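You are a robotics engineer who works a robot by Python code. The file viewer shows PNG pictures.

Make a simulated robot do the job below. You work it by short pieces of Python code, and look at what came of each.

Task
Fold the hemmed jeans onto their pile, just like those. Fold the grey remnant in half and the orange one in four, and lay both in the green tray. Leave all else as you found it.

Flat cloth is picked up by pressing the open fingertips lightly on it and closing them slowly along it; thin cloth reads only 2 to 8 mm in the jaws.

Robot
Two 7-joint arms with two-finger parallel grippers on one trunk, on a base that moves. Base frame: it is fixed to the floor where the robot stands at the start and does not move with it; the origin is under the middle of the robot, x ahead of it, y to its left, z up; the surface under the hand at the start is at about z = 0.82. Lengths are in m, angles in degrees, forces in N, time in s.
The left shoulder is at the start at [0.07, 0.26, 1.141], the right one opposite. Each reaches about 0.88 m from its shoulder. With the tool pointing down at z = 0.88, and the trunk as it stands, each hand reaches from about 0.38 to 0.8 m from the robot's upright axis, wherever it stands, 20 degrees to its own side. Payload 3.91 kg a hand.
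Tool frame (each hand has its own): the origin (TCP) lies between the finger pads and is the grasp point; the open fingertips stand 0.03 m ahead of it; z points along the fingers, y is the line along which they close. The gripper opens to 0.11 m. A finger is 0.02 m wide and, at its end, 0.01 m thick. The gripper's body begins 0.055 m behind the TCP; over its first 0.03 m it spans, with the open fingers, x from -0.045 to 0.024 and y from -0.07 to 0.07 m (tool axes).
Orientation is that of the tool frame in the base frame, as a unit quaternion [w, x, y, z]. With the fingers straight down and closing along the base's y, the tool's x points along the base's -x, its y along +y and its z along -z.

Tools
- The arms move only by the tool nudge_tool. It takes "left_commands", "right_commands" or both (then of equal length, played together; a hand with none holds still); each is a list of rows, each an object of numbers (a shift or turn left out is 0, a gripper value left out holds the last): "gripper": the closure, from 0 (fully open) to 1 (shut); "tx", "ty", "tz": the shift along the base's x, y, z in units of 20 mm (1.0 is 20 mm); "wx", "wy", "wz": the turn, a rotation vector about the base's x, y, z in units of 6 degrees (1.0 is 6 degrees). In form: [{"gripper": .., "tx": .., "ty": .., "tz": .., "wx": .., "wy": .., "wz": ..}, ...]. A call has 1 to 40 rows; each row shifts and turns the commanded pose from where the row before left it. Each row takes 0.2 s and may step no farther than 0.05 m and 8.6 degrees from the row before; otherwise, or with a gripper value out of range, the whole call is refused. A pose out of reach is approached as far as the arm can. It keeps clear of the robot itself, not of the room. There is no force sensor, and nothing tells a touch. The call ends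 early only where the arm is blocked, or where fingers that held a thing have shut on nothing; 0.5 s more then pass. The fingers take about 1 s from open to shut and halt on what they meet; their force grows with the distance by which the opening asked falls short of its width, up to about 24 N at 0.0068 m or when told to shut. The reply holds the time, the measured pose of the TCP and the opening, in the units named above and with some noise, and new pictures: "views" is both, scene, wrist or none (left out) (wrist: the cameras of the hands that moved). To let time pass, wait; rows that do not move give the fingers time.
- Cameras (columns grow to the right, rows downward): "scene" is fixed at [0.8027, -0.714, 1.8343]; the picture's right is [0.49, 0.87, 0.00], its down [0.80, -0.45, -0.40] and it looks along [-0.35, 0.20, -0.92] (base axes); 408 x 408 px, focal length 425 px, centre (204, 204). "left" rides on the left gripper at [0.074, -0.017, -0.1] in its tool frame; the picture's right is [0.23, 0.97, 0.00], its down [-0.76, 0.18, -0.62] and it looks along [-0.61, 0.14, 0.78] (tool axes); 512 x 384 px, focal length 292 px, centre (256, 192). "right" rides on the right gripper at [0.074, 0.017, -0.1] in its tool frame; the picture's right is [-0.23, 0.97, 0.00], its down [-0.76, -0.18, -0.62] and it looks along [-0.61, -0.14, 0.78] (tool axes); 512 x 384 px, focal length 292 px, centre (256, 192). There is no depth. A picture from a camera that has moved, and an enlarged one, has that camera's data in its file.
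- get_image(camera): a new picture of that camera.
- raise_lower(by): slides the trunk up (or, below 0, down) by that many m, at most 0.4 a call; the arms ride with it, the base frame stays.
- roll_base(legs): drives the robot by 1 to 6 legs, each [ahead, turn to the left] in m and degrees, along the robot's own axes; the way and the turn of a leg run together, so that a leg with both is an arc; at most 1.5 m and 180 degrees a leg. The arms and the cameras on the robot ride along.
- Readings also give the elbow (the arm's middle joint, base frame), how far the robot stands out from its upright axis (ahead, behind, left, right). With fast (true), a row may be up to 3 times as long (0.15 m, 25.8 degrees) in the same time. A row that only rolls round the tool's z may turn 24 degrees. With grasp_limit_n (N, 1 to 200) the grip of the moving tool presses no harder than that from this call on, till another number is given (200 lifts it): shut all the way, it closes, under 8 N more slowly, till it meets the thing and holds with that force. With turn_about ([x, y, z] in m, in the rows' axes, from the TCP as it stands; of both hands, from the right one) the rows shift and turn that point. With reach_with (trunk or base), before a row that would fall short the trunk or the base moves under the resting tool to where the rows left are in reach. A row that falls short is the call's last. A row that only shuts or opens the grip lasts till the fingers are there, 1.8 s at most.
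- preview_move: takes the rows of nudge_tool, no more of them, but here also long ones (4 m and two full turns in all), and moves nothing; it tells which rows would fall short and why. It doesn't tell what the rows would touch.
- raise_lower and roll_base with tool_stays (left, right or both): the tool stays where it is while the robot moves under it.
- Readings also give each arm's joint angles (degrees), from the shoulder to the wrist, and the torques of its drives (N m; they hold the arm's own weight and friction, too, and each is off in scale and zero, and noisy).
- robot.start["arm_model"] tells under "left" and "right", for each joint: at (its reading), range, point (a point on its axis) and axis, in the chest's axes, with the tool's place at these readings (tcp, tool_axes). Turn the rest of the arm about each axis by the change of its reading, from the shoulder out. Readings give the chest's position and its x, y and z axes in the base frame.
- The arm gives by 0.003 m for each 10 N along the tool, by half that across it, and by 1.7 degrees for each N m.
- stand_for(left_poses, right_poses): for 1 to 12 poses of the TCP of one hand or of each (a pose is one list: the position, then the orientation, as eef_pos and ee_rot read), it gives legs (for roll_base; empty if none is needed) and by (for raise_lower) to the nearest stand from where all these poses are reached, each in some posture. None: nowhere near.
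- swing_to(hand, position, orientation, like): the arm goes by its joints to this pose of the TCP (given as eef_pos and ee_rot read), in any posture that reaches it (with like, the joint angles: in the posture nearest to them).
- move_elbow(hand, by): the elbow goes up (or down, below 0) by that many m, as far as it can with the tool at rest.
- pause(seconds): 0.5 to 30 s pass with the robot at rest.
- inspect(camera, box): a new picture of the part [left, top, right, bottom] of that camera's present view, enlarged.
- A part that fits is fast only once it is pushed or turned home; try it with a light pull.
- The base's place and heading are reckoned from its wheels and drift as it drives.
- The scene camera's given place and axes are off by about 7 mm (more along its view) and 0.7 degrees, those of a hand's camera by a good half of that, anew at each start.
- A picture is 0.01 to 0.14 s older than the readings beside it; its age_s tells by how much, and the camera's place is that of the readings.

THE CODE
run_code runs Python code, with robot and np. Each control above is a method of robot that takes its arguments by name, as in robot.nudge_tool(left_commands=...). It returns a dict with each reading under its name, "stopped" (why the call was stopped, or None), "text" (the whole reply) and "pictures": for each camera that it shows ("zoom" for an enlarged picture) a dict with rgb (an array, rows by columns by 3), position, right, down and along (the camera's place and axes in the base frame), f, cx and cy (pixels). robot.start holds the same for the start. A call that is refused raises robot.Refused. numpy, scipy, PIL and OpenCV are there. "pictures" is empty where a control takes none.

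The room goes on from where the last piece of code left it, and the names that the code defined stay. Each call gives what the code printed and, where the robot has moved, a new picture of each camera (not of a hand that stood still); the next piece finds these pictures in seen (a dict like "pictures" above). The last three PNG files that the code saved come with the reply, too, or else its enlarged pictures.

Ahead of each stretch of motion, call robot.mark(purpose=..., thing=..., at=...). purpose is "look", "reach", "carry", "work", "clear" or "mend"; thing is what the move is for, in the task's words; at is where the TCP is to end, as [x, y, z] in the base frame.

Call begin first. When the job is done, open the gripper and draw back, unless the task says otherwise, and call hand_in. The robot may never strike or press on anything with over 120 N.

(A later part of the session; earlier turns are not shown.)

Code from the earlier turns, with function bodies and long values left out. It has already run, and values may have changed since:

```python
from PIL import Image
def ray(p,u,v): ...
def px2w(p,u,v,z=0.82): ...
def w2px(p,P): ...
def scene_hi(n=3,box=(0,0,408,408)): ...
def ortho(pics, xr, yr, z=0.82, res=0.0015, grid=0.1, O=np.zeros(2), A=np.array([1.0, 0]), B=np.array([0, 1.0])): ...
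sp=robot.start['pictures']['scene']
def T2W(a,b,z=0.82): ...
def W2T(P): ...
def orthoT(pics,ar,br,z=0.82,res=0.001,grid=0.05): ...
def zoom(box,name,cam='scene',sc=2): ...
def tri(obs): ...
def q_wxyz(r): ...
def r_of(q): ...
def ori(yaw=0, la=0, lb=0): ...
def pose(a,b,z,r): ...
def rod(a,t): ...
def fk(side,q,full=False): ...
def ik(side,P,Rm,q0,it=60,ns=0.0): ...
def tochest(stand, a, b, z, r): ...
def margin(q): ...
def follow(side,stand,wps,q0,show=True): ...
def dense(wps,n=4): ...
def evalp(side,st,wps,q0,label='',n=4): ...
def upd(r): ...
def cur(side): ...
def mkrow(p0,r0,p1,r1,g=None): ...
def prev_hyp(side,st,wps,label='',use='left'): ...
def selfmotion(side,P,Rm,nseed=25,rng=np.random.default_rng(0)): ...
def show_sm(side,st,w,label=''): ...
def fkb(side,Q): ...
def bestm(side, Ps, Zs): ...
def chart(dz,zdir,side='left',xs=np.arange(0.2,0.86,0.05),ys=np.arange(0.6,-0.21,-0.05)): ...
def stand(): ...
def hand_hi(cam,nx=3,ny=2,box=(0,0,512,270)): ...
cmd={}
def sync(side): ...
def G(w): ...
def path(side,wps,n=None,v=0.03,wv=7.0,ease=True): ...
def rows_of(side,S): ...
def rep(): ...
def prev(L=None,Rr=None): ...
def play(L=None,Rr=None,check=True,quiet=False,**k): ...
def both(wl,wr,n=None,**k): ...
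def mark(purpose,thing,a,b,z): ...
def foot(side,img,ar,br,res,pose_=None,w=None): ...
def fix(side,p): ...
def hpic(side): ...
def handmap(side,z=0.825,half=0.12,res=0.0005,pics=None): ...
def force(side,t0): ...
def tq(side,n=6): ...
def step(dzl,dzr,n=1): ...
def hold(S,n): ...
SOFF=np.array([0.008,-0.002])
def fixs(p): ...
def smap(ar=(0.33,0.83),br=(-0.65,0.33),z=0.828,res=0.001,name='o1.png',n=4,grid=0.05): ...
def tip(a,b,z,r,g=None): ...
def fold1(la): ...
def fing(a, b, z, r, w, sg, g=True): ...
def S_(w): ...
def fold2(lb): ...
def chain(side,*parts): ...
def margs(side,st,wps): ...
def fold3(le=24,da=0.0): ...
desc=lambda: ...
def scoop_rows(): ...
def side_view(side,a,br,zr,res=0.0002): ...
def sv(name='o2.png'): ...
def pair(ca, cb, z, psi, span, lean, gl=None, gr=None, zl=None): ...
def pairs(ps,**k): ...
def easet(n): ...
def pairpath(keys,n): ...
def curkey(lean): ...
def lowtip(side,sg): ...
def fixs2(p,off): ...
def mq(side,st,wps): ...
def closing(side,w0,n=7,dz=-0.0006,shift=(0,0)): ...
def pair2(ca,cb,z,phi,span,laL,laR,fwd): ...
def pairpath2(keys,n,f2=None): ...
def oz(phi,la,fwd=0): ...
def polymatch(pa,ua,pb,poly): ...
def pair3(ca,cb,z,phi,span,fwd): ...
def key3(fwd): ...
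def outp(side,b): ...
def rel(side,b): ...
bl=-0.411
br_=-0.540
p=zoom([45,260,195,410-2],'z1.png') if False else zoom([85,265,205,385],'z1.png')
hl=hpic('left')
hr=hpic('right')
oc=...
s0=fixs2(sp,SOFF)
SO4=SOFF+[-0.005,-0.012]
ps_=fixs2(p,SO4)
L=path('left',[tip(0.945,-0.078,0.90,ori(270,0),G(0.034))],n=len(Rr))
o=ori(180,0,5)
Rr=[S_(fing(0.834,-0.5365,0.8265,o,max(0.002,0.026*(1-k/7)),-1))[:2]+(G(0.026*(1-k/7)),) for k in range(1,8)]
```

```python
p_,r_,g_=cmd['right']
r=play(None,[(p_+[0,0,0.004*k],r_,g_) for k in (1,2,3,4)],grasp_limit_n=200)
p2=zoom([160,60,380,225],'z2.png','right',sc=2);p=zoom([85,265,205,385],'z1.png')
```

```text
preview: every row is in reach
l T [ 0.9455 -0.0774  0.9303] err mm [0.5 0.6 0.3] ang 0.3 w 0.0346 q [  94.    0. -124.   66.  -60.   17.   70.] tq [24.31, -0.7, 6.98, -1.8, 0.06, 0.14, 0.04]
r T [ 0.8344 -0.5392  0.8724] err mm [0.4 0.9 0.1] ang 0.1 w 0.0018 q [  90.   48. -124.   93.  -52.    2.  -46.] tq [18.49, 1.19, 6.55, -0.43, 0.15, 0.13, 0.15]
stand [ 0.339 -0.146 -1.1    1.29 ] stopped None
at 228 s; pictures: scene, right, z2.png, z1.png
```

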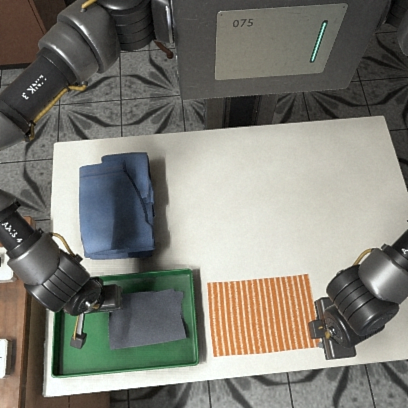

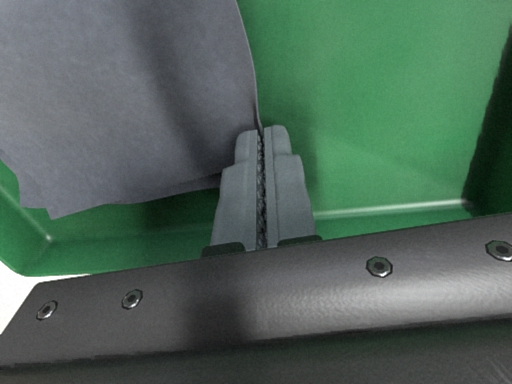

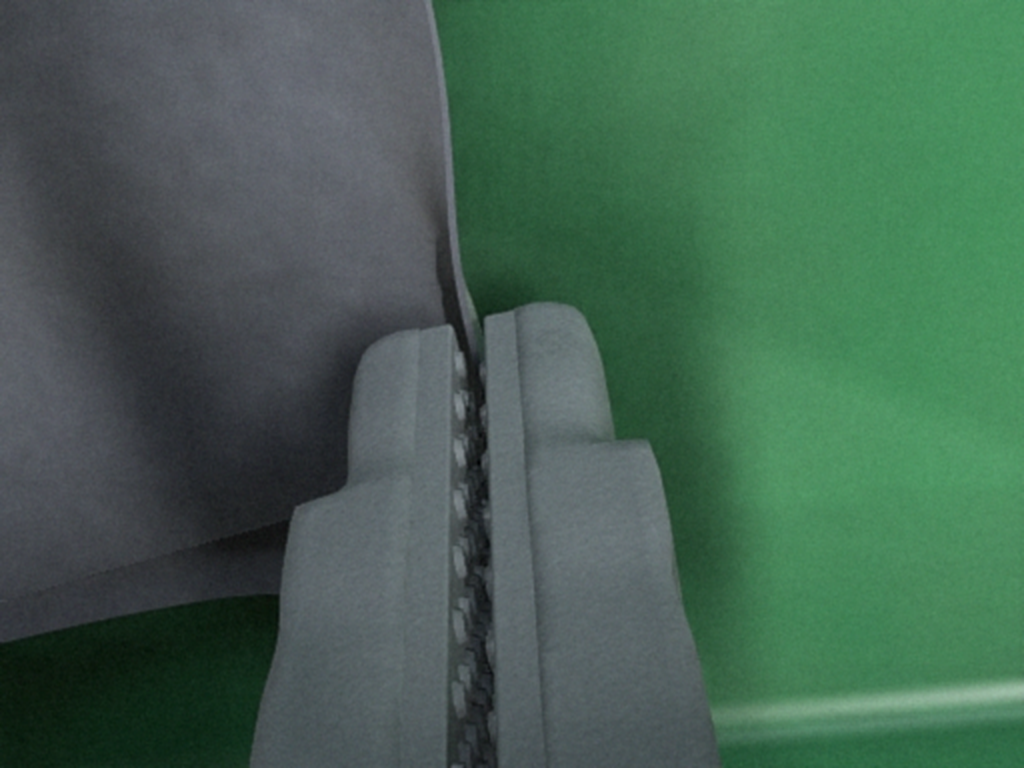

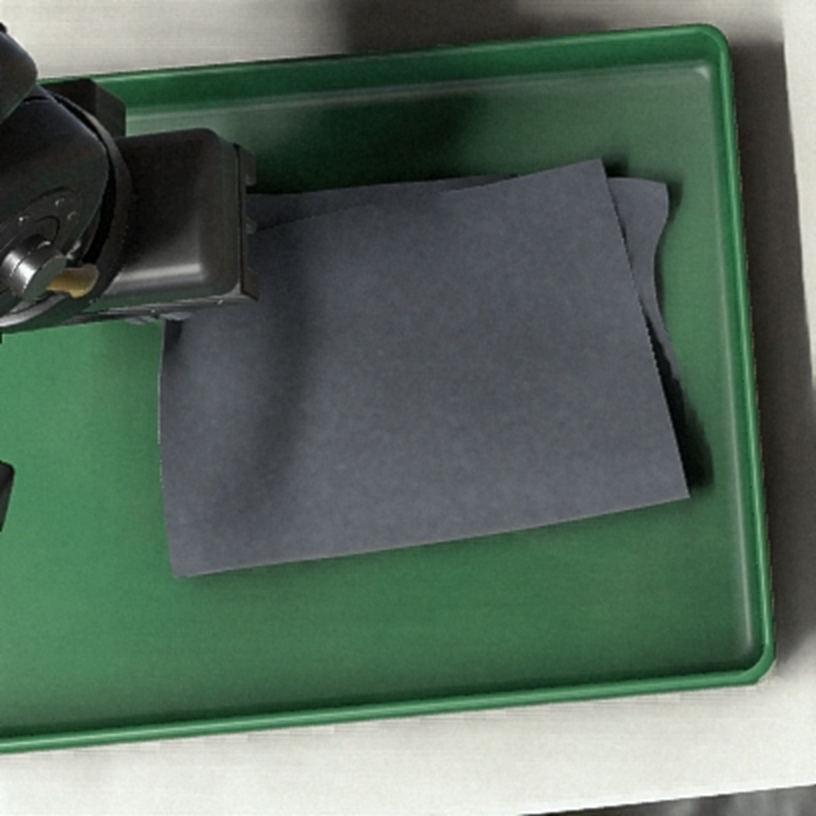

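```python
Rr=path('right',[tip(0.832,-0.534,0.866,ori(177,0,5)),tip(0.82,-0.52,0.868,ori(170,0,8)),tip(0.812,-0.513,0.85,ori(167,0,14)),tip(0.811,-0.513,0.838,ori(167,0,18))],n=12)
r=play(None,Rr)
p2=zoom([0,0,400,300],'z2.png','right',sc=2);p=zoom([85,265,205,385],'z1.png')
```

```text
preview: every row is in reach
l T [ 0.9455 -0.0773  0.9303] err mm [0.5 0.7 0.3] ang 0.3 w 0.0346 q [  94.    1. -124.   66.  -60.   17.   70.] tq [23.73, -0.89, 6.74, -2.13, 0.06, 0.13, -0.02]
r T [ 0.8113 -0.5219  0.8664] err mm [ 0.3  0.4 -0.1] ang 0.3 w 0.0018 q [  86.   54. -121.   96.  -45.    8.  -37.] tq [16.22, 1.41, 6.67, 0.36, 0.4, 0.29, 0.11]
stand [ 0.339 -0.146 -1.1    1.289] stopped None
at 230 s; pictures: scene, right, z2.png, z1.png
```

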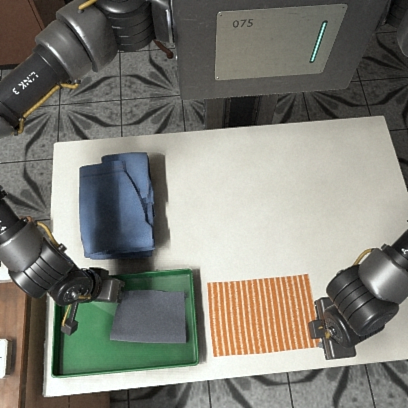

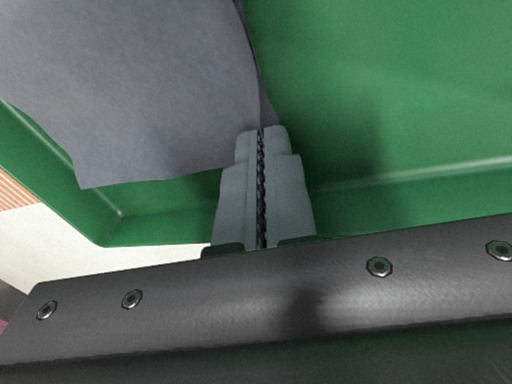

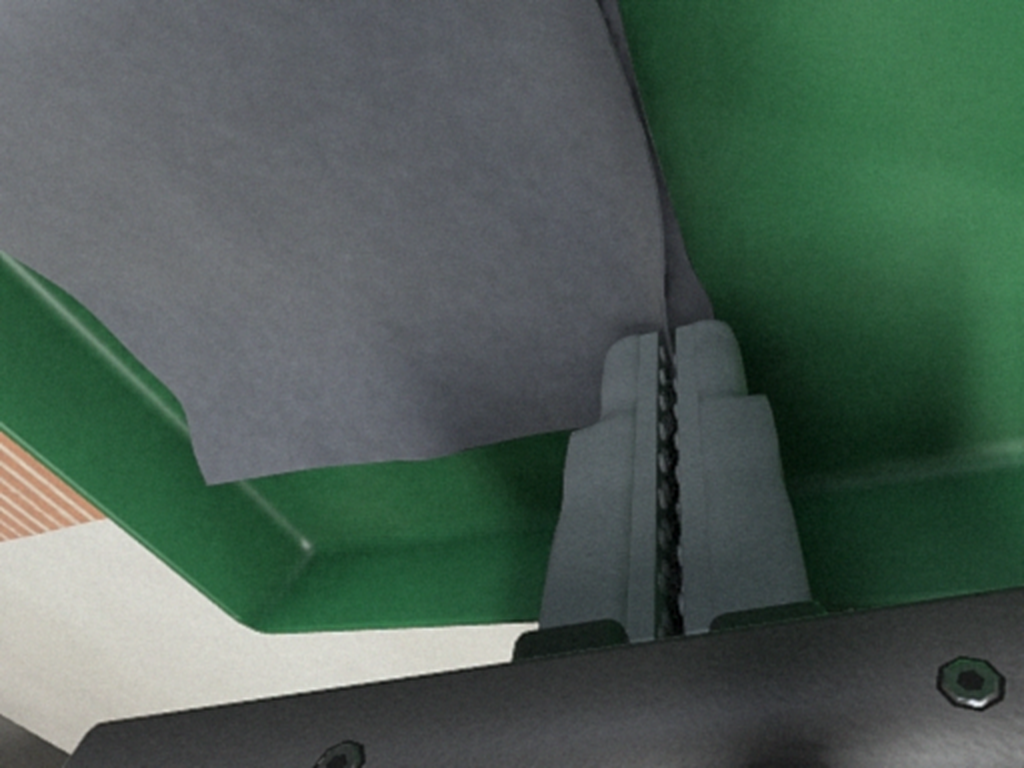

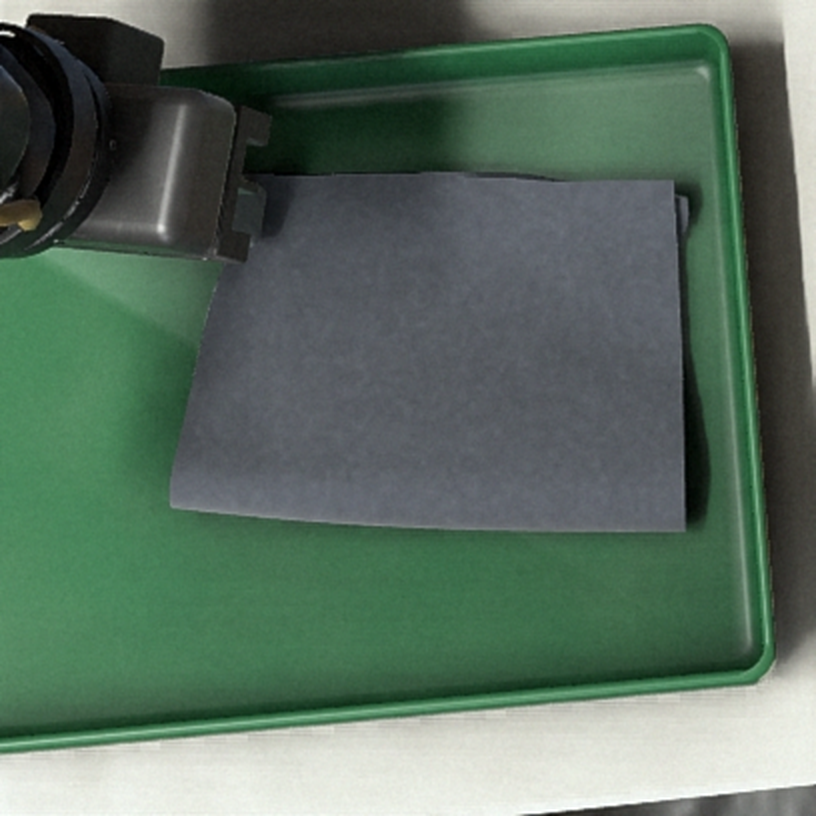

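```python
o=cmd['right'][1]
mark('reach','orange remnant',0.944,-0.285,0.853)
wp=0.032
Rr=chain('right',lambda:[S_(fing(0.811,-0.512,0.839+0.001*k,o,0.016,-1)) for k in (1,2,3)],
   lambda:path('right',[tip(0.812,-0.522,0.885,ori(165,0,14),G(0.02)),tip(0.87,-0.40,0.92,ori(130,0,4),G(wp)),tip(0.944,-0.284,0.862,ori(90,0),G(wp))],v=0.035))
L=[cmd['left']]*(len(Rr)-8)+path('left',[tip(0.945,-0.078,0.862,ori(270,0),G(wp))],n=8)
r=play(L,Rr)
Image.fromarray(np.hstack([handmap('right',0.822,half=0.08,res=0.0003)[:530],handmap('left',0.822,half=0.08,res=0.0003)[:530]])).save('o2.png')
p=zoom([85,265,205,385],'z1.png')
```

```text
preview: every row is in reach
l T [ 0.946  -0.077   0.8915] err mm [ 1.   1.  -0.5] ang 0.2 w 0.0317 q [  90.   -1. -126.   62.  -57.   16.   68.] tq [24.7, -0.98, 6.51, -2.0, 0.06, 0.13, 0.09]
r T [ 0.9439 -0.283   0.8917] err mm [-0.1  1.  -0.3] ang 0.3 w 0.0317 q [  85.    7. -111.   62.  -68.    5.   56.] tq [24.21, 1.06, 5.67, -0.84, 0.11, -0.11, 0.14]
stand [ 0.339 -0.146 -1.1    1.289] stopped None
at 235 s; pictures: scene, right, left, o2.png, z1.png
```

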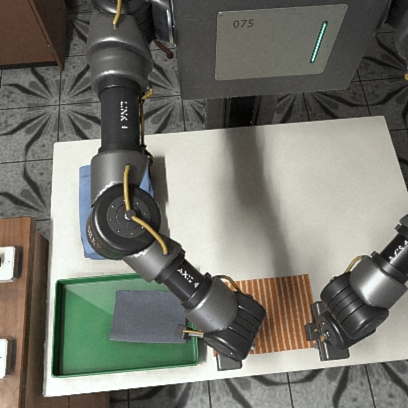

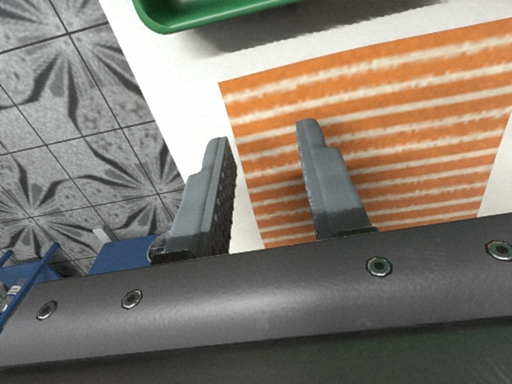

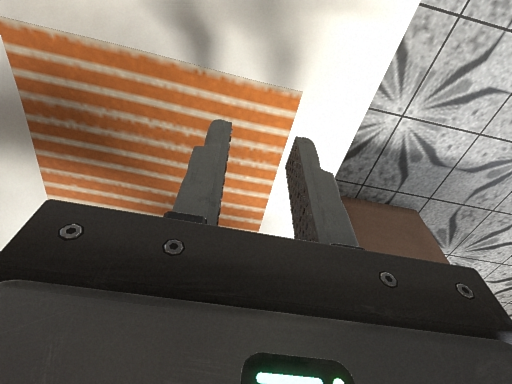

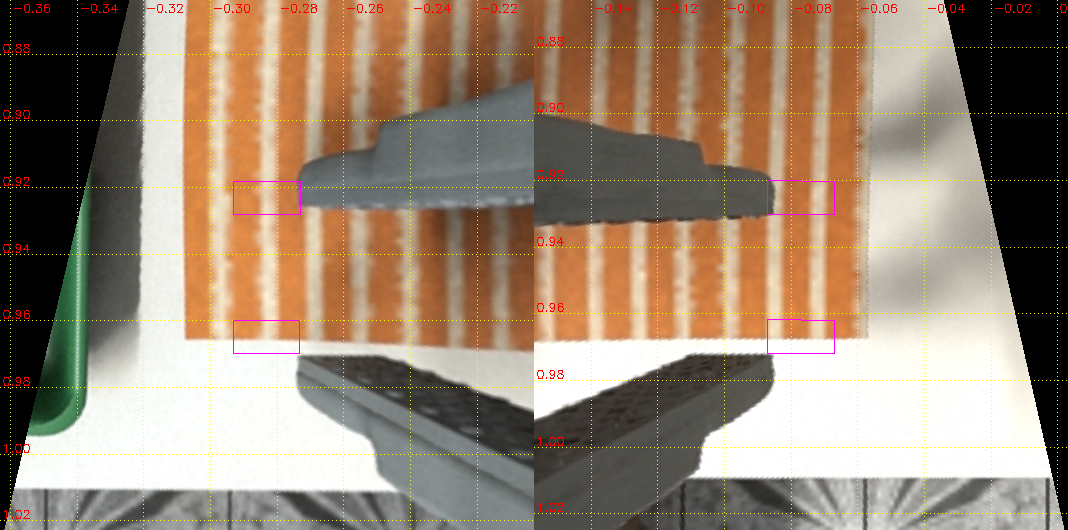

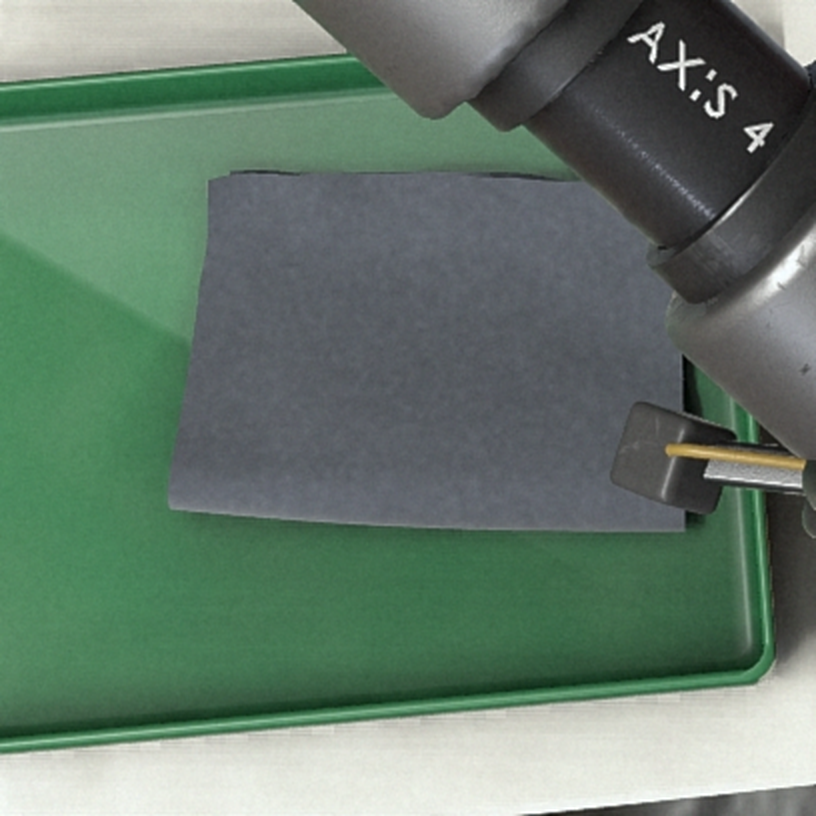

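```python
L,Rr=both([tip(0.9458,-0.078,0.8195,ori(270,0))],[tip(0.9452,-0.287,0.8195,ori(90,0))],n=5)
r=play(L,Rr)
mark('work','orange remnant',0.835,-0.287,0.86)
r=play(closing('left',wp,8,0),closing('right',wp,8,0),check=False)
hl=hpic('left');hr=hpic('right')
Image.fromarray(np.hstack([orthoT([hr],(0.76,1.0),(-0.34,-0.18),z=0.822,res=0.0004,grid=0.02),orthoT([hl],(0.76,1.0),(-0.18,-0.02),z=0.822,res=0.0004,grid=0.02)])).save('o1.png')
p=zoom([200,255,330,385],'z1.png')
```

```text
preview: every row is in reach
l T [ 0.9464 -0.0775  0.8517] err mm [0.6 0.5 2.2] ang 0.2 w 0.0315 q [  84.   -3. -125.   54.  -57.   14.   64.] tq [21.42, -1.24, 5.26, -0.9, 0.04, 0.07, 0.14]
r T [ 0.9447 -0.2858  0.8516] err mm [-0.5  1.2  2.1] ang 0.3 w 0.0317 q [  80.    5. -113.   56.  -65.    5.   52.] tq [21.66, 0.67, 4.31, -0.64, -0.12, 0.0, 0.19]
stand [ 0.339 -0.146 -1.1    1.29 ] stopped None
l T [ 0.9462 -0.0782  0.852 ] err mm [ 0.4 -0.2  2.5] ang 0.4 w 0.0083 q [  84.   -2. -125.   54.  -57.   14.   64.] tq [21.76, -1.0, 4.35, -1.54, -0.41, -0.1, 0.02]
r T [ 0.9443 -0.2851  0.852 ] err mm [-0.9  1.9  2.5] ang 0.5 w 0.0083 q [  80.    6. -112.   56.  -65.    5.   53.] tq [21.44, 1.78, 3.6, -1.35, -0.36, -0.29, 0.12]
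stand [ 0.339 -0.146 -1.1    1.29 ] stopped None
at 245 s; pictures: scene, right, left, o1.png, z1.png
```

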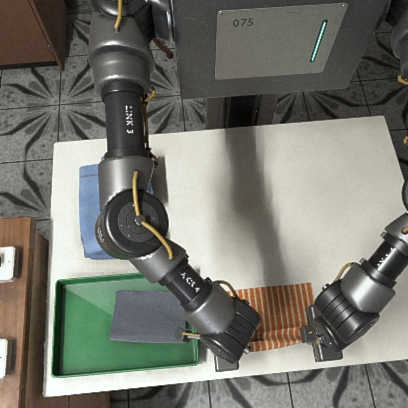

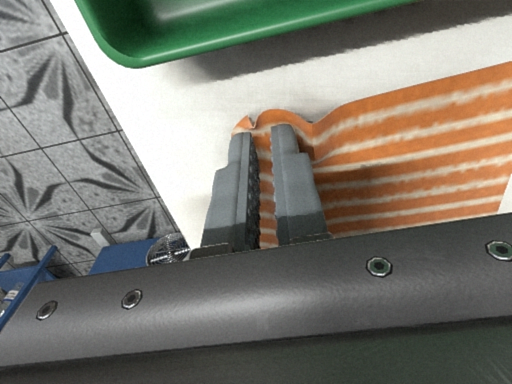

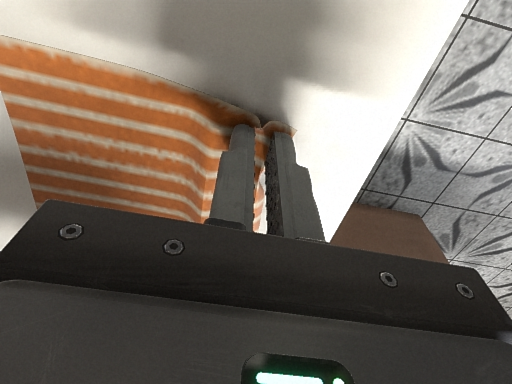

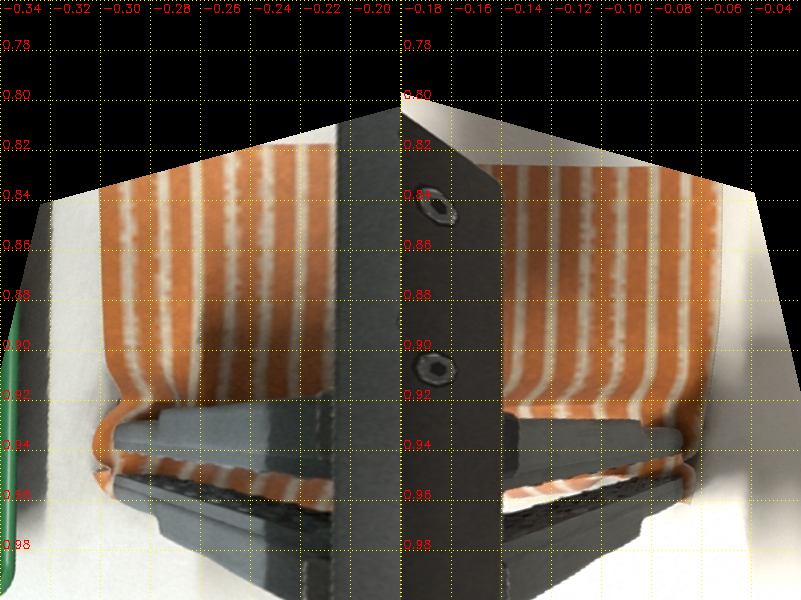

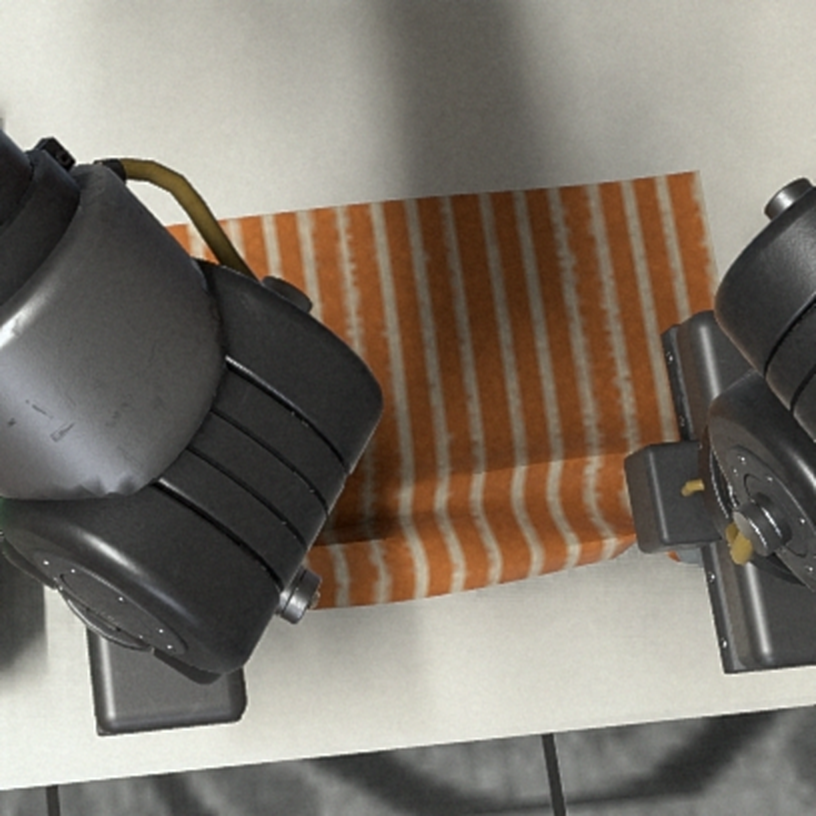

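```python
p3=zoom([170,80,350,215],'z3.png','left',sc=2);p2=zoom([190,80,370,215],'z2.png','right',sc=2)
```

```text
at 245 s; pictures: z3.png, z2.png
```

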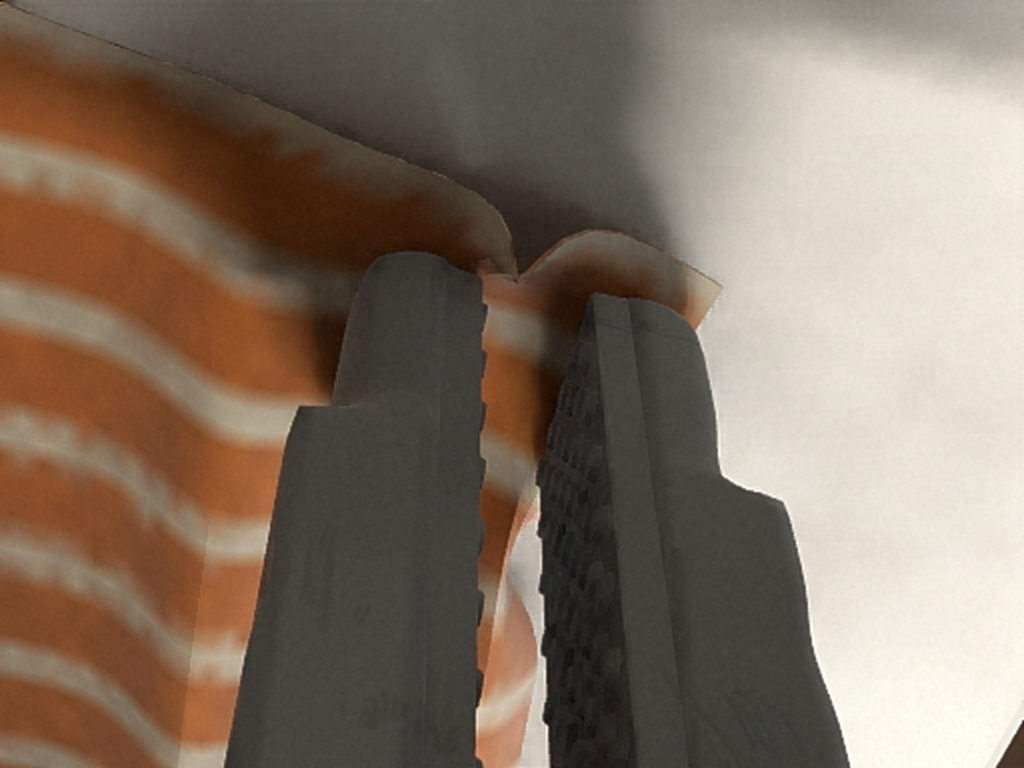

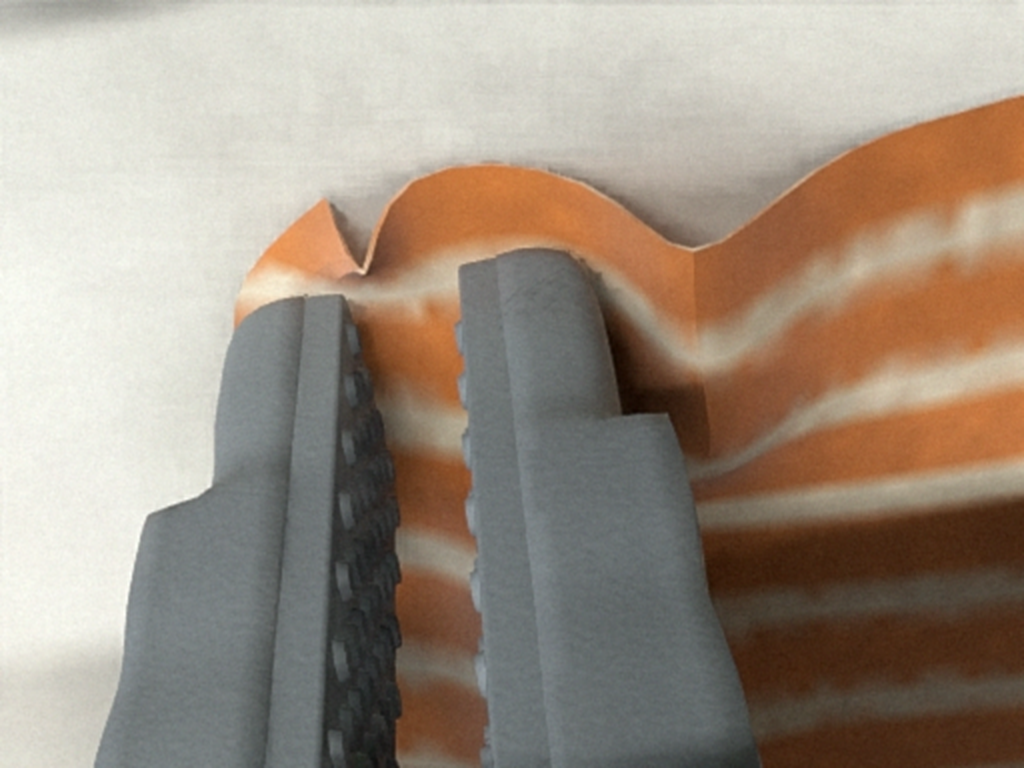

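```python
k0=key3(0);print(np.round(k0,4));so=k0[4]-0.004;bo=k0[1]
L,Rr=pairpath2([k0,(0.943,bo,0.835,k0[3],so,2),(0.932,bo,0.855,k0[3],so,8)],6,pair3)
r=play(L,Rr)
p3=zoom([130,40,390,235],'z3.png','left',sc=2);p2=zoom([150,40,410,235],'z2.png','right',sc=2);p=zoom([200,255,330,385],'z1.png')
```

```text
[ 0.9455 -0.1825  0.8195 89.8355  0.209   0.    ]
preview: every row is in reach
l T [ 0.9277 -0.0795  0.8846] err mm [-0.4  0.5 -0.1] ang 0.1 w 0.0018 q [  88.    4. -121.   75.  -58.   -2.   74.] tq [23.39, -1.07, 7.65, -0.61, 0.24, 0.03, 0.0]
r T [ 0.9277 -0.2837  0.8852] err mm [0.2 1.3 0.5] ang 0.2 w 0.0018 q [  83.   13. -109.   76.  -65.   -9.   63.] tq [22.79, 0.4, 6.82, -0.53, 0.19, -0.13, 0.13]
stand [ 0.339 -0.146 -1.1    1.29 ] stopped None
at 247 s; pictures: scene, right, left, z3.png, z2.png, z1.png
```

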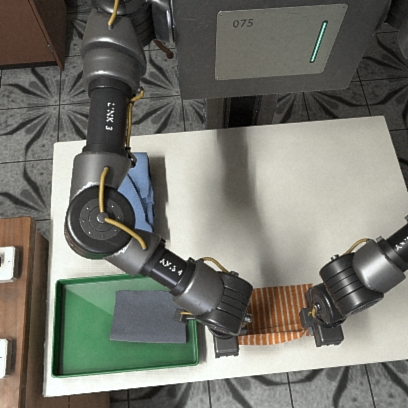

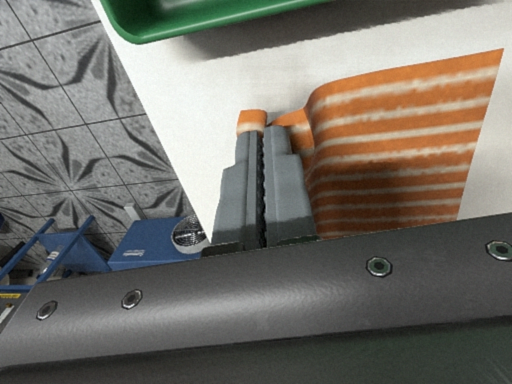

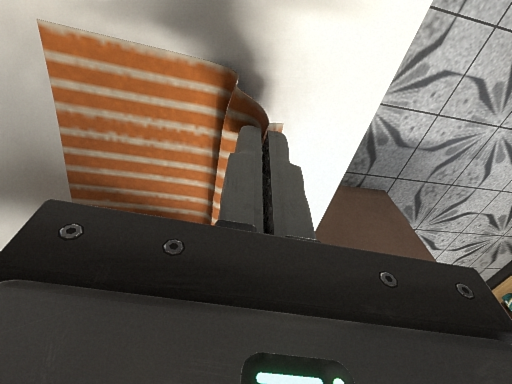

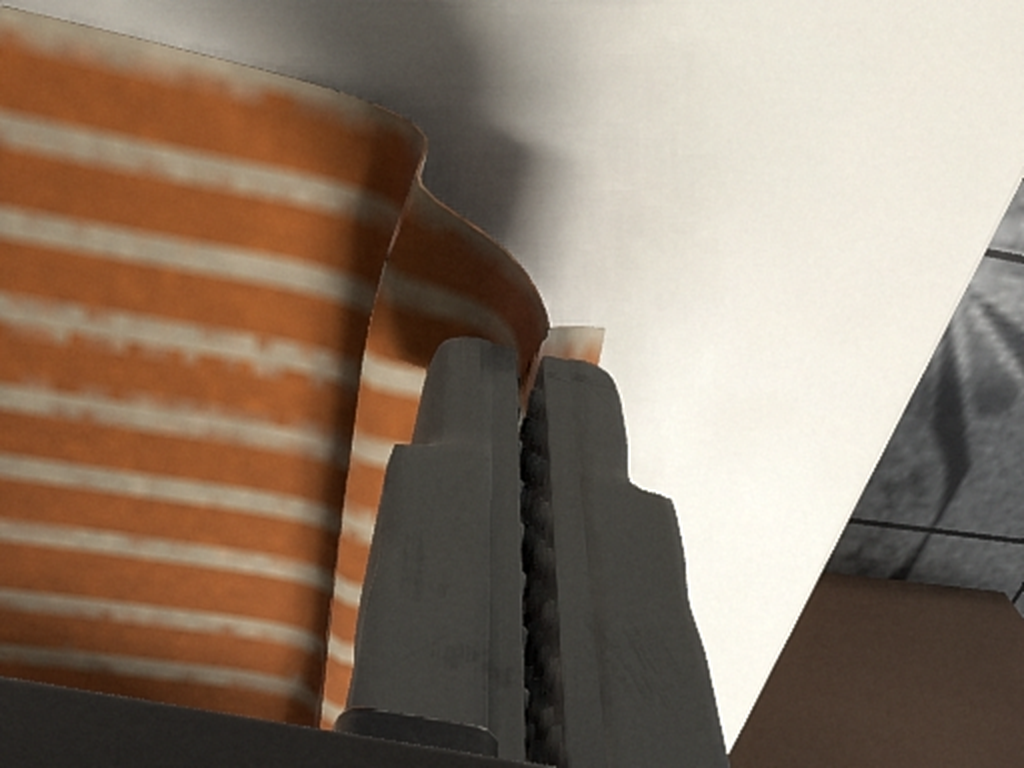

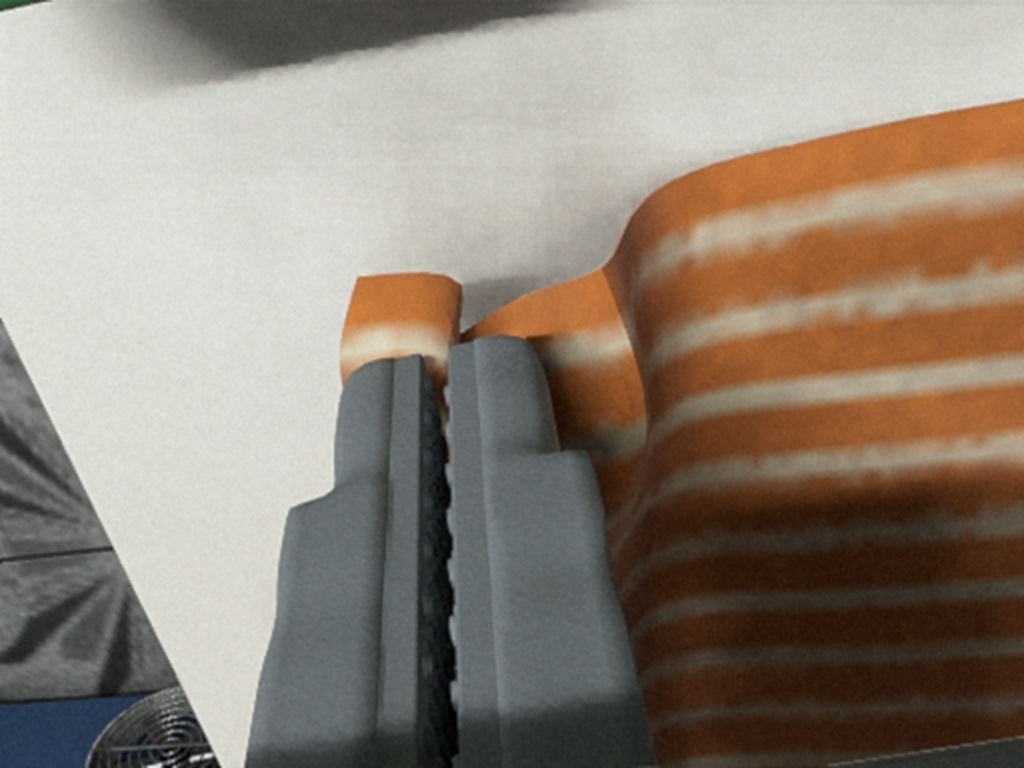

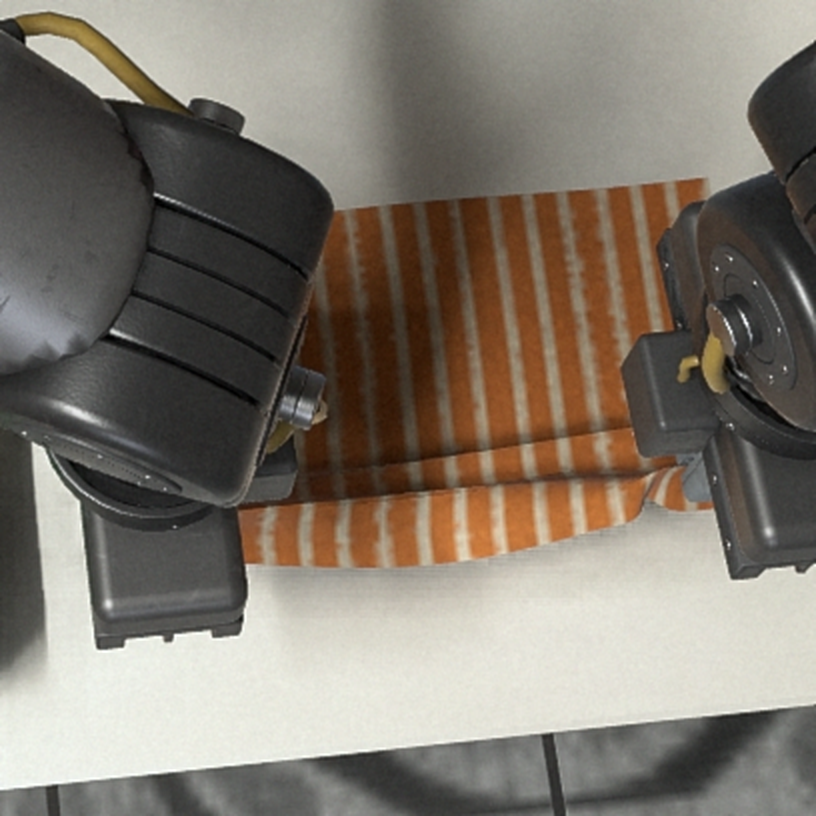

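```python
rep()
```

```text
l T [ 0.9277 -0.0795  0.8846] err mm [-0.4  0.5 -0.1] ang 0.1 w 0.0018 q [  88.    4. -121.   75.  -58.   -2.   74.] tq [23.39, -1.07, 7.65, -0.61, 0.24, 0.03, 0.0]
r T [ 0.9277 -0.2837  0.8852] err mm [0.2 1.3 0.5] ang 0.2 w 0.0018 q [  83.   13. -109.   76.  -65.   -9.   63.] tq [22.79, 0.4, 6.82, -0.53, 0.19, -0.13, 0.13]
stand [ 0.339 -0.146 -1.1    1.29 ] stopped None
at 247 s; pictures: none, as the robot has not moved
```

```python
p=zoom([190,245,340,395],'z1.png',sc=2)
pl=hpic('left');pr=hpic('right')
Image.fromarray(pl['rgb']).resize((1024,768),Image.LANCZOS).save('hl.png')
Image.fromarray(pr['rgb']).resize((1024,768),Image.LANCZOS).save('hr.png')
print(key3(8))
```

```text
(np.float64(0.9320000000000002), np.float64(-0.18250000000000005), np.float64(0.8549999999999999), np.float64(89.83551496044556), np.float64(0.20500086124224454), 8)
at 247 s; pictures: z1.png, hl.png, hr.png
```

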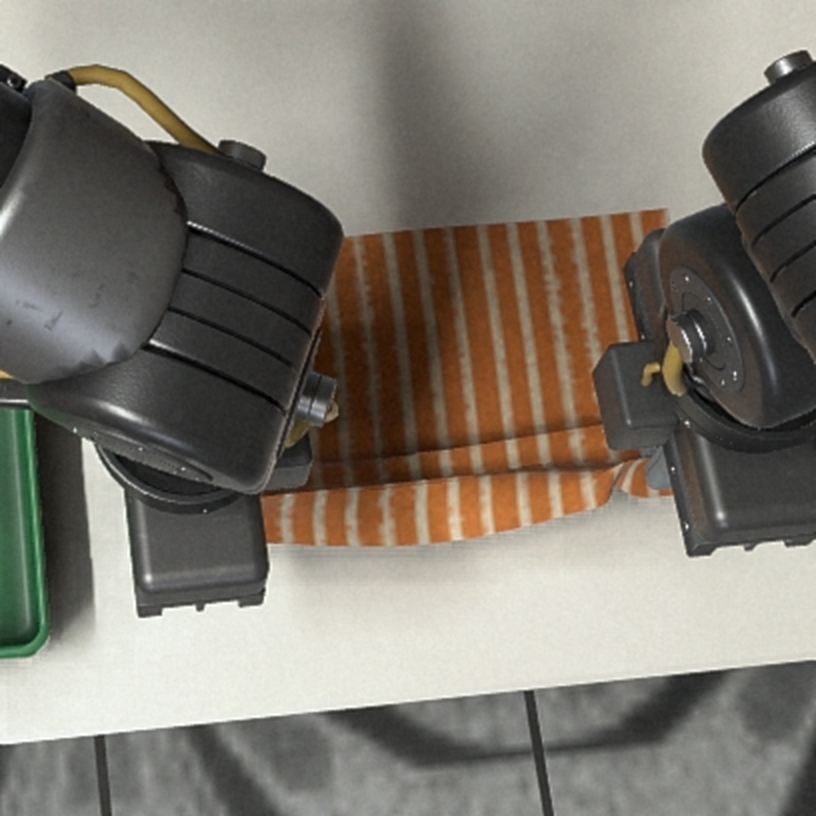

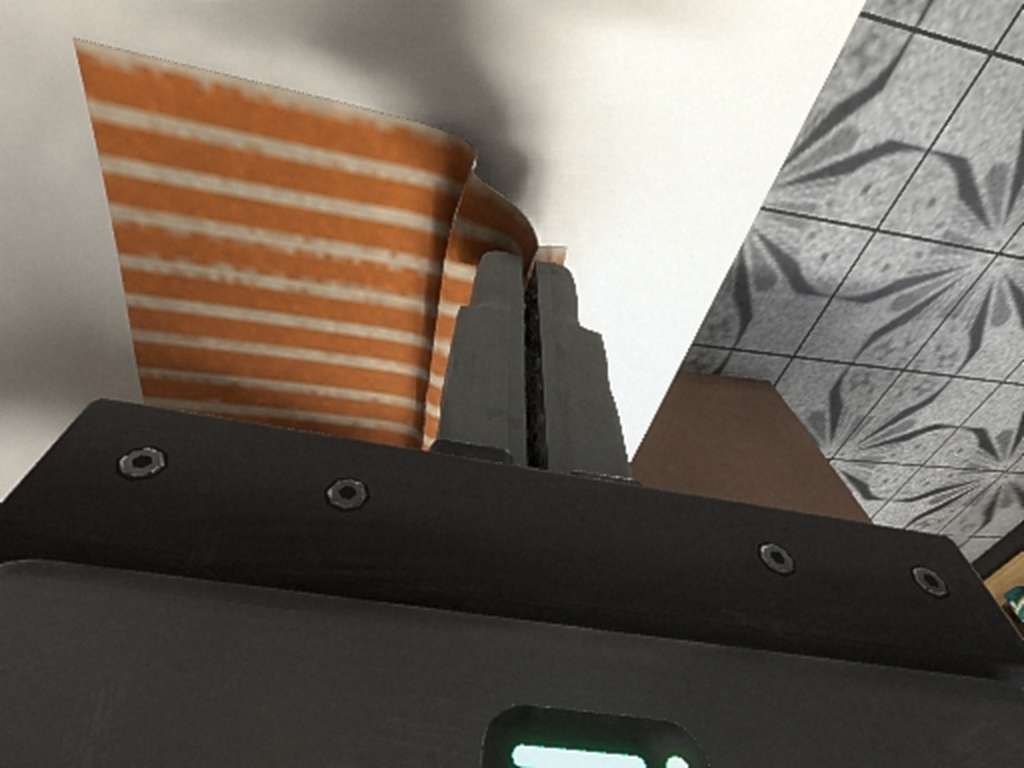

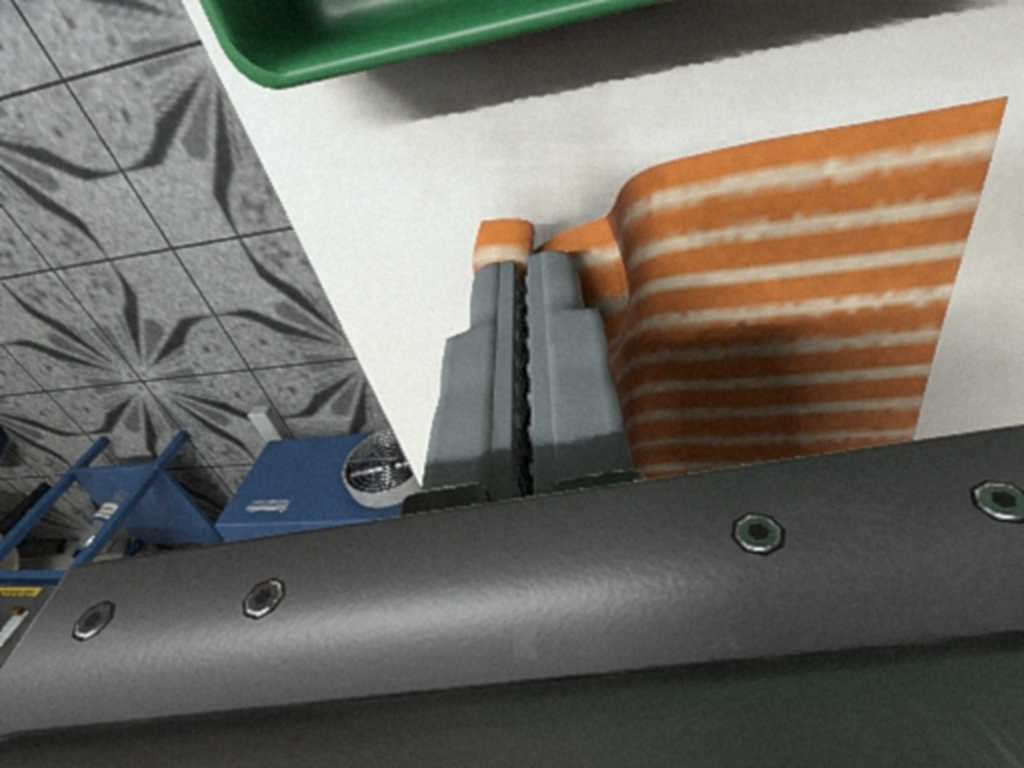

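```python
def onb(p,u,v,b):
    o,d=ray(p,u,v);o=W2T(o);d=W2T(d)-W2T(np.zeros(3));return o+d*(b-o[1])/d[1]
print('L corner',W2T(px2w(pl,75/2,39/2,0.822)), W2T(px2w(pl,140/2,395/2,0.822)))
print('R corner',W2T(px2w(pr,1007/2,97/2,0.822)), W2T(px2w(pr,915/2,438/2,0.822)))
for uv in [(250,82),(400,116),(450,131),(474,150),(473,170),(510,203),(535,235),(537,250),(566,247)]:
    print('L',uv,np.round(W2T(px2w(pl,uv[0]/2,uv[1]/2,0.822)),4),np.round(onb(pl,uv[0]/2,uv[1]/2,-0.058),4))
for uv in [(850,124),(700,152),(650,167),(622,187),(610,215),(570,230),(537,250),(532,222),(482,222)]:
    print('R',uv,np.round(W2T(px2w(pr,uv[0]/2,uv[1]/2,0.822)),4),np.round(onb(pr,uv[0]/2,uv[1]/2,-0.306),4))
```

```text
L corner [ 0.82685334 -0.04867296  0.822     ] [ 0.82444934 -0.1540267   0.822     ]
R corner [ 0.81799381 -0.29831978  0.822     ] [ 0.81827256 -0.18526663  0.822     ]
L (250, 82) [ 0.8627 -0.0503  0.822 ] [ 0.8571 -0.058   0.7941]
L (400, 116) [ 0.8981 -0.0512  0.822 ] [ 0.8986 -0.058   0.7979]
L (450, 131) [ 0.9111 -0.0524  0.822 ] [ 0.9131 -0.058   0.8028]
L (474, 150) [ 0.9182 -0.056   0.822 ] [ 0.9191 -0.058   0.8158]
L (473, 170) [ 0.9189 -0.0614  0.822 ] [ 0.9174 -0.058   0.8317]
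L (510, 203) [ 0.9311 -0.0687  0.822 ] [ 0.9249 -0.058   0.8494]
L (535, 235) [ 0.9408 -0.0771  0.822 ] [ 0.9284 -0.058   0.8651]
L (537, 250) [ 0.9427 -0.0818  0.822 ] [ 0.9276 -0.058   0.8723]
L (566, 247) [ 0.9513 -0.0794  0.822 ] [ 0.9348 -0.058   0.8687]
R (850, 124) [ 0.851  -0.2988  0.822 ] [ 0.8571 -0.306   0.8418]
R (700, 152) [ 0.8864 -0.2988  0.822 ] [ 0.8882 -0.306   0.8419]
R (650, 167) [ 0.8994 -0.2973  0.822 ] [ 0.8996 -0.306   0.8455]
R (622, 187) [ 0.9073 -0.2931  0.822 ] [ 0.906  -0.306   0.8543]
R (610, 215) [ 0.9116 -0.2856  0.822 ] [ 0.9085 -0.306   0.8678]
R (570, 230) [ 0.9237 -0.283   0.822 ] [ 0.9166 -0.306   0.8718]
R (537, 250) [ 0.9347 -0.2783  0.822 ] [ 0.9228 -0.306   0.8785]
R (532, 222) [ 0.9342 -0.2874  0.822 ] [ 0.9253 -0.306   0.8648]
R (482, 222) [ 0.949 -0.29   0.822] [ 0.9376 -0.306   0.8603]
at 247 s; pictures: none, as the robot has not moved
```

```python
k0=key3(8)
keys=[k0,(0.912,-0.180,0.868,89.2,0.205,12),(0.886,-0.177,0.861,88.5,0.205,18),(0.868,-0.175,0.841,88.0,0.205,24)]
L,Rr=pairpath2(keys,9,pair3)
mark('work','orange remnant',0.868,-0.175,0.868)
r=play(L,Rr)
p=zoom([190,245,340,395],'z1.png',sc=2)
pl=hpic('left');pr=hpic('right')
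Image.fromarray(pl['rgb']).resize((1024,768),Image.LANCZOS).save('hl.png')
Image.fromarray(pr['rgb']).resize((1024,768),Image.LANCZOS).save('hr.png')
```

```text
preview: every row is in reach
l T [ 0.8603 -0.0721  0.8689] err mm [0.9 0.1 0.5] ang 0.3 w 0.0018 q [  87.    7. -124.  100.  -57.  -33.   91.] tq [19.97, -0.79, 7.38, 0.99, 0.1, -0.17, -0.06]
r T [ 0.8522 -0.2761  0.8686] err mm [-0.   0.9  0.2] ang 0.3 w 0.0018 q [  80.   15. -113.  103.  -66.  -39.   87.] tq [20.31, 1.07, 6.99, 1.08, 0.11, -0.36, 0.1]
stand [ 0.339 -0.146 -1.1    1.288] stopped None
at 250 s; pictures: scene, right, left, z1.png, hl.png, hr.png
```

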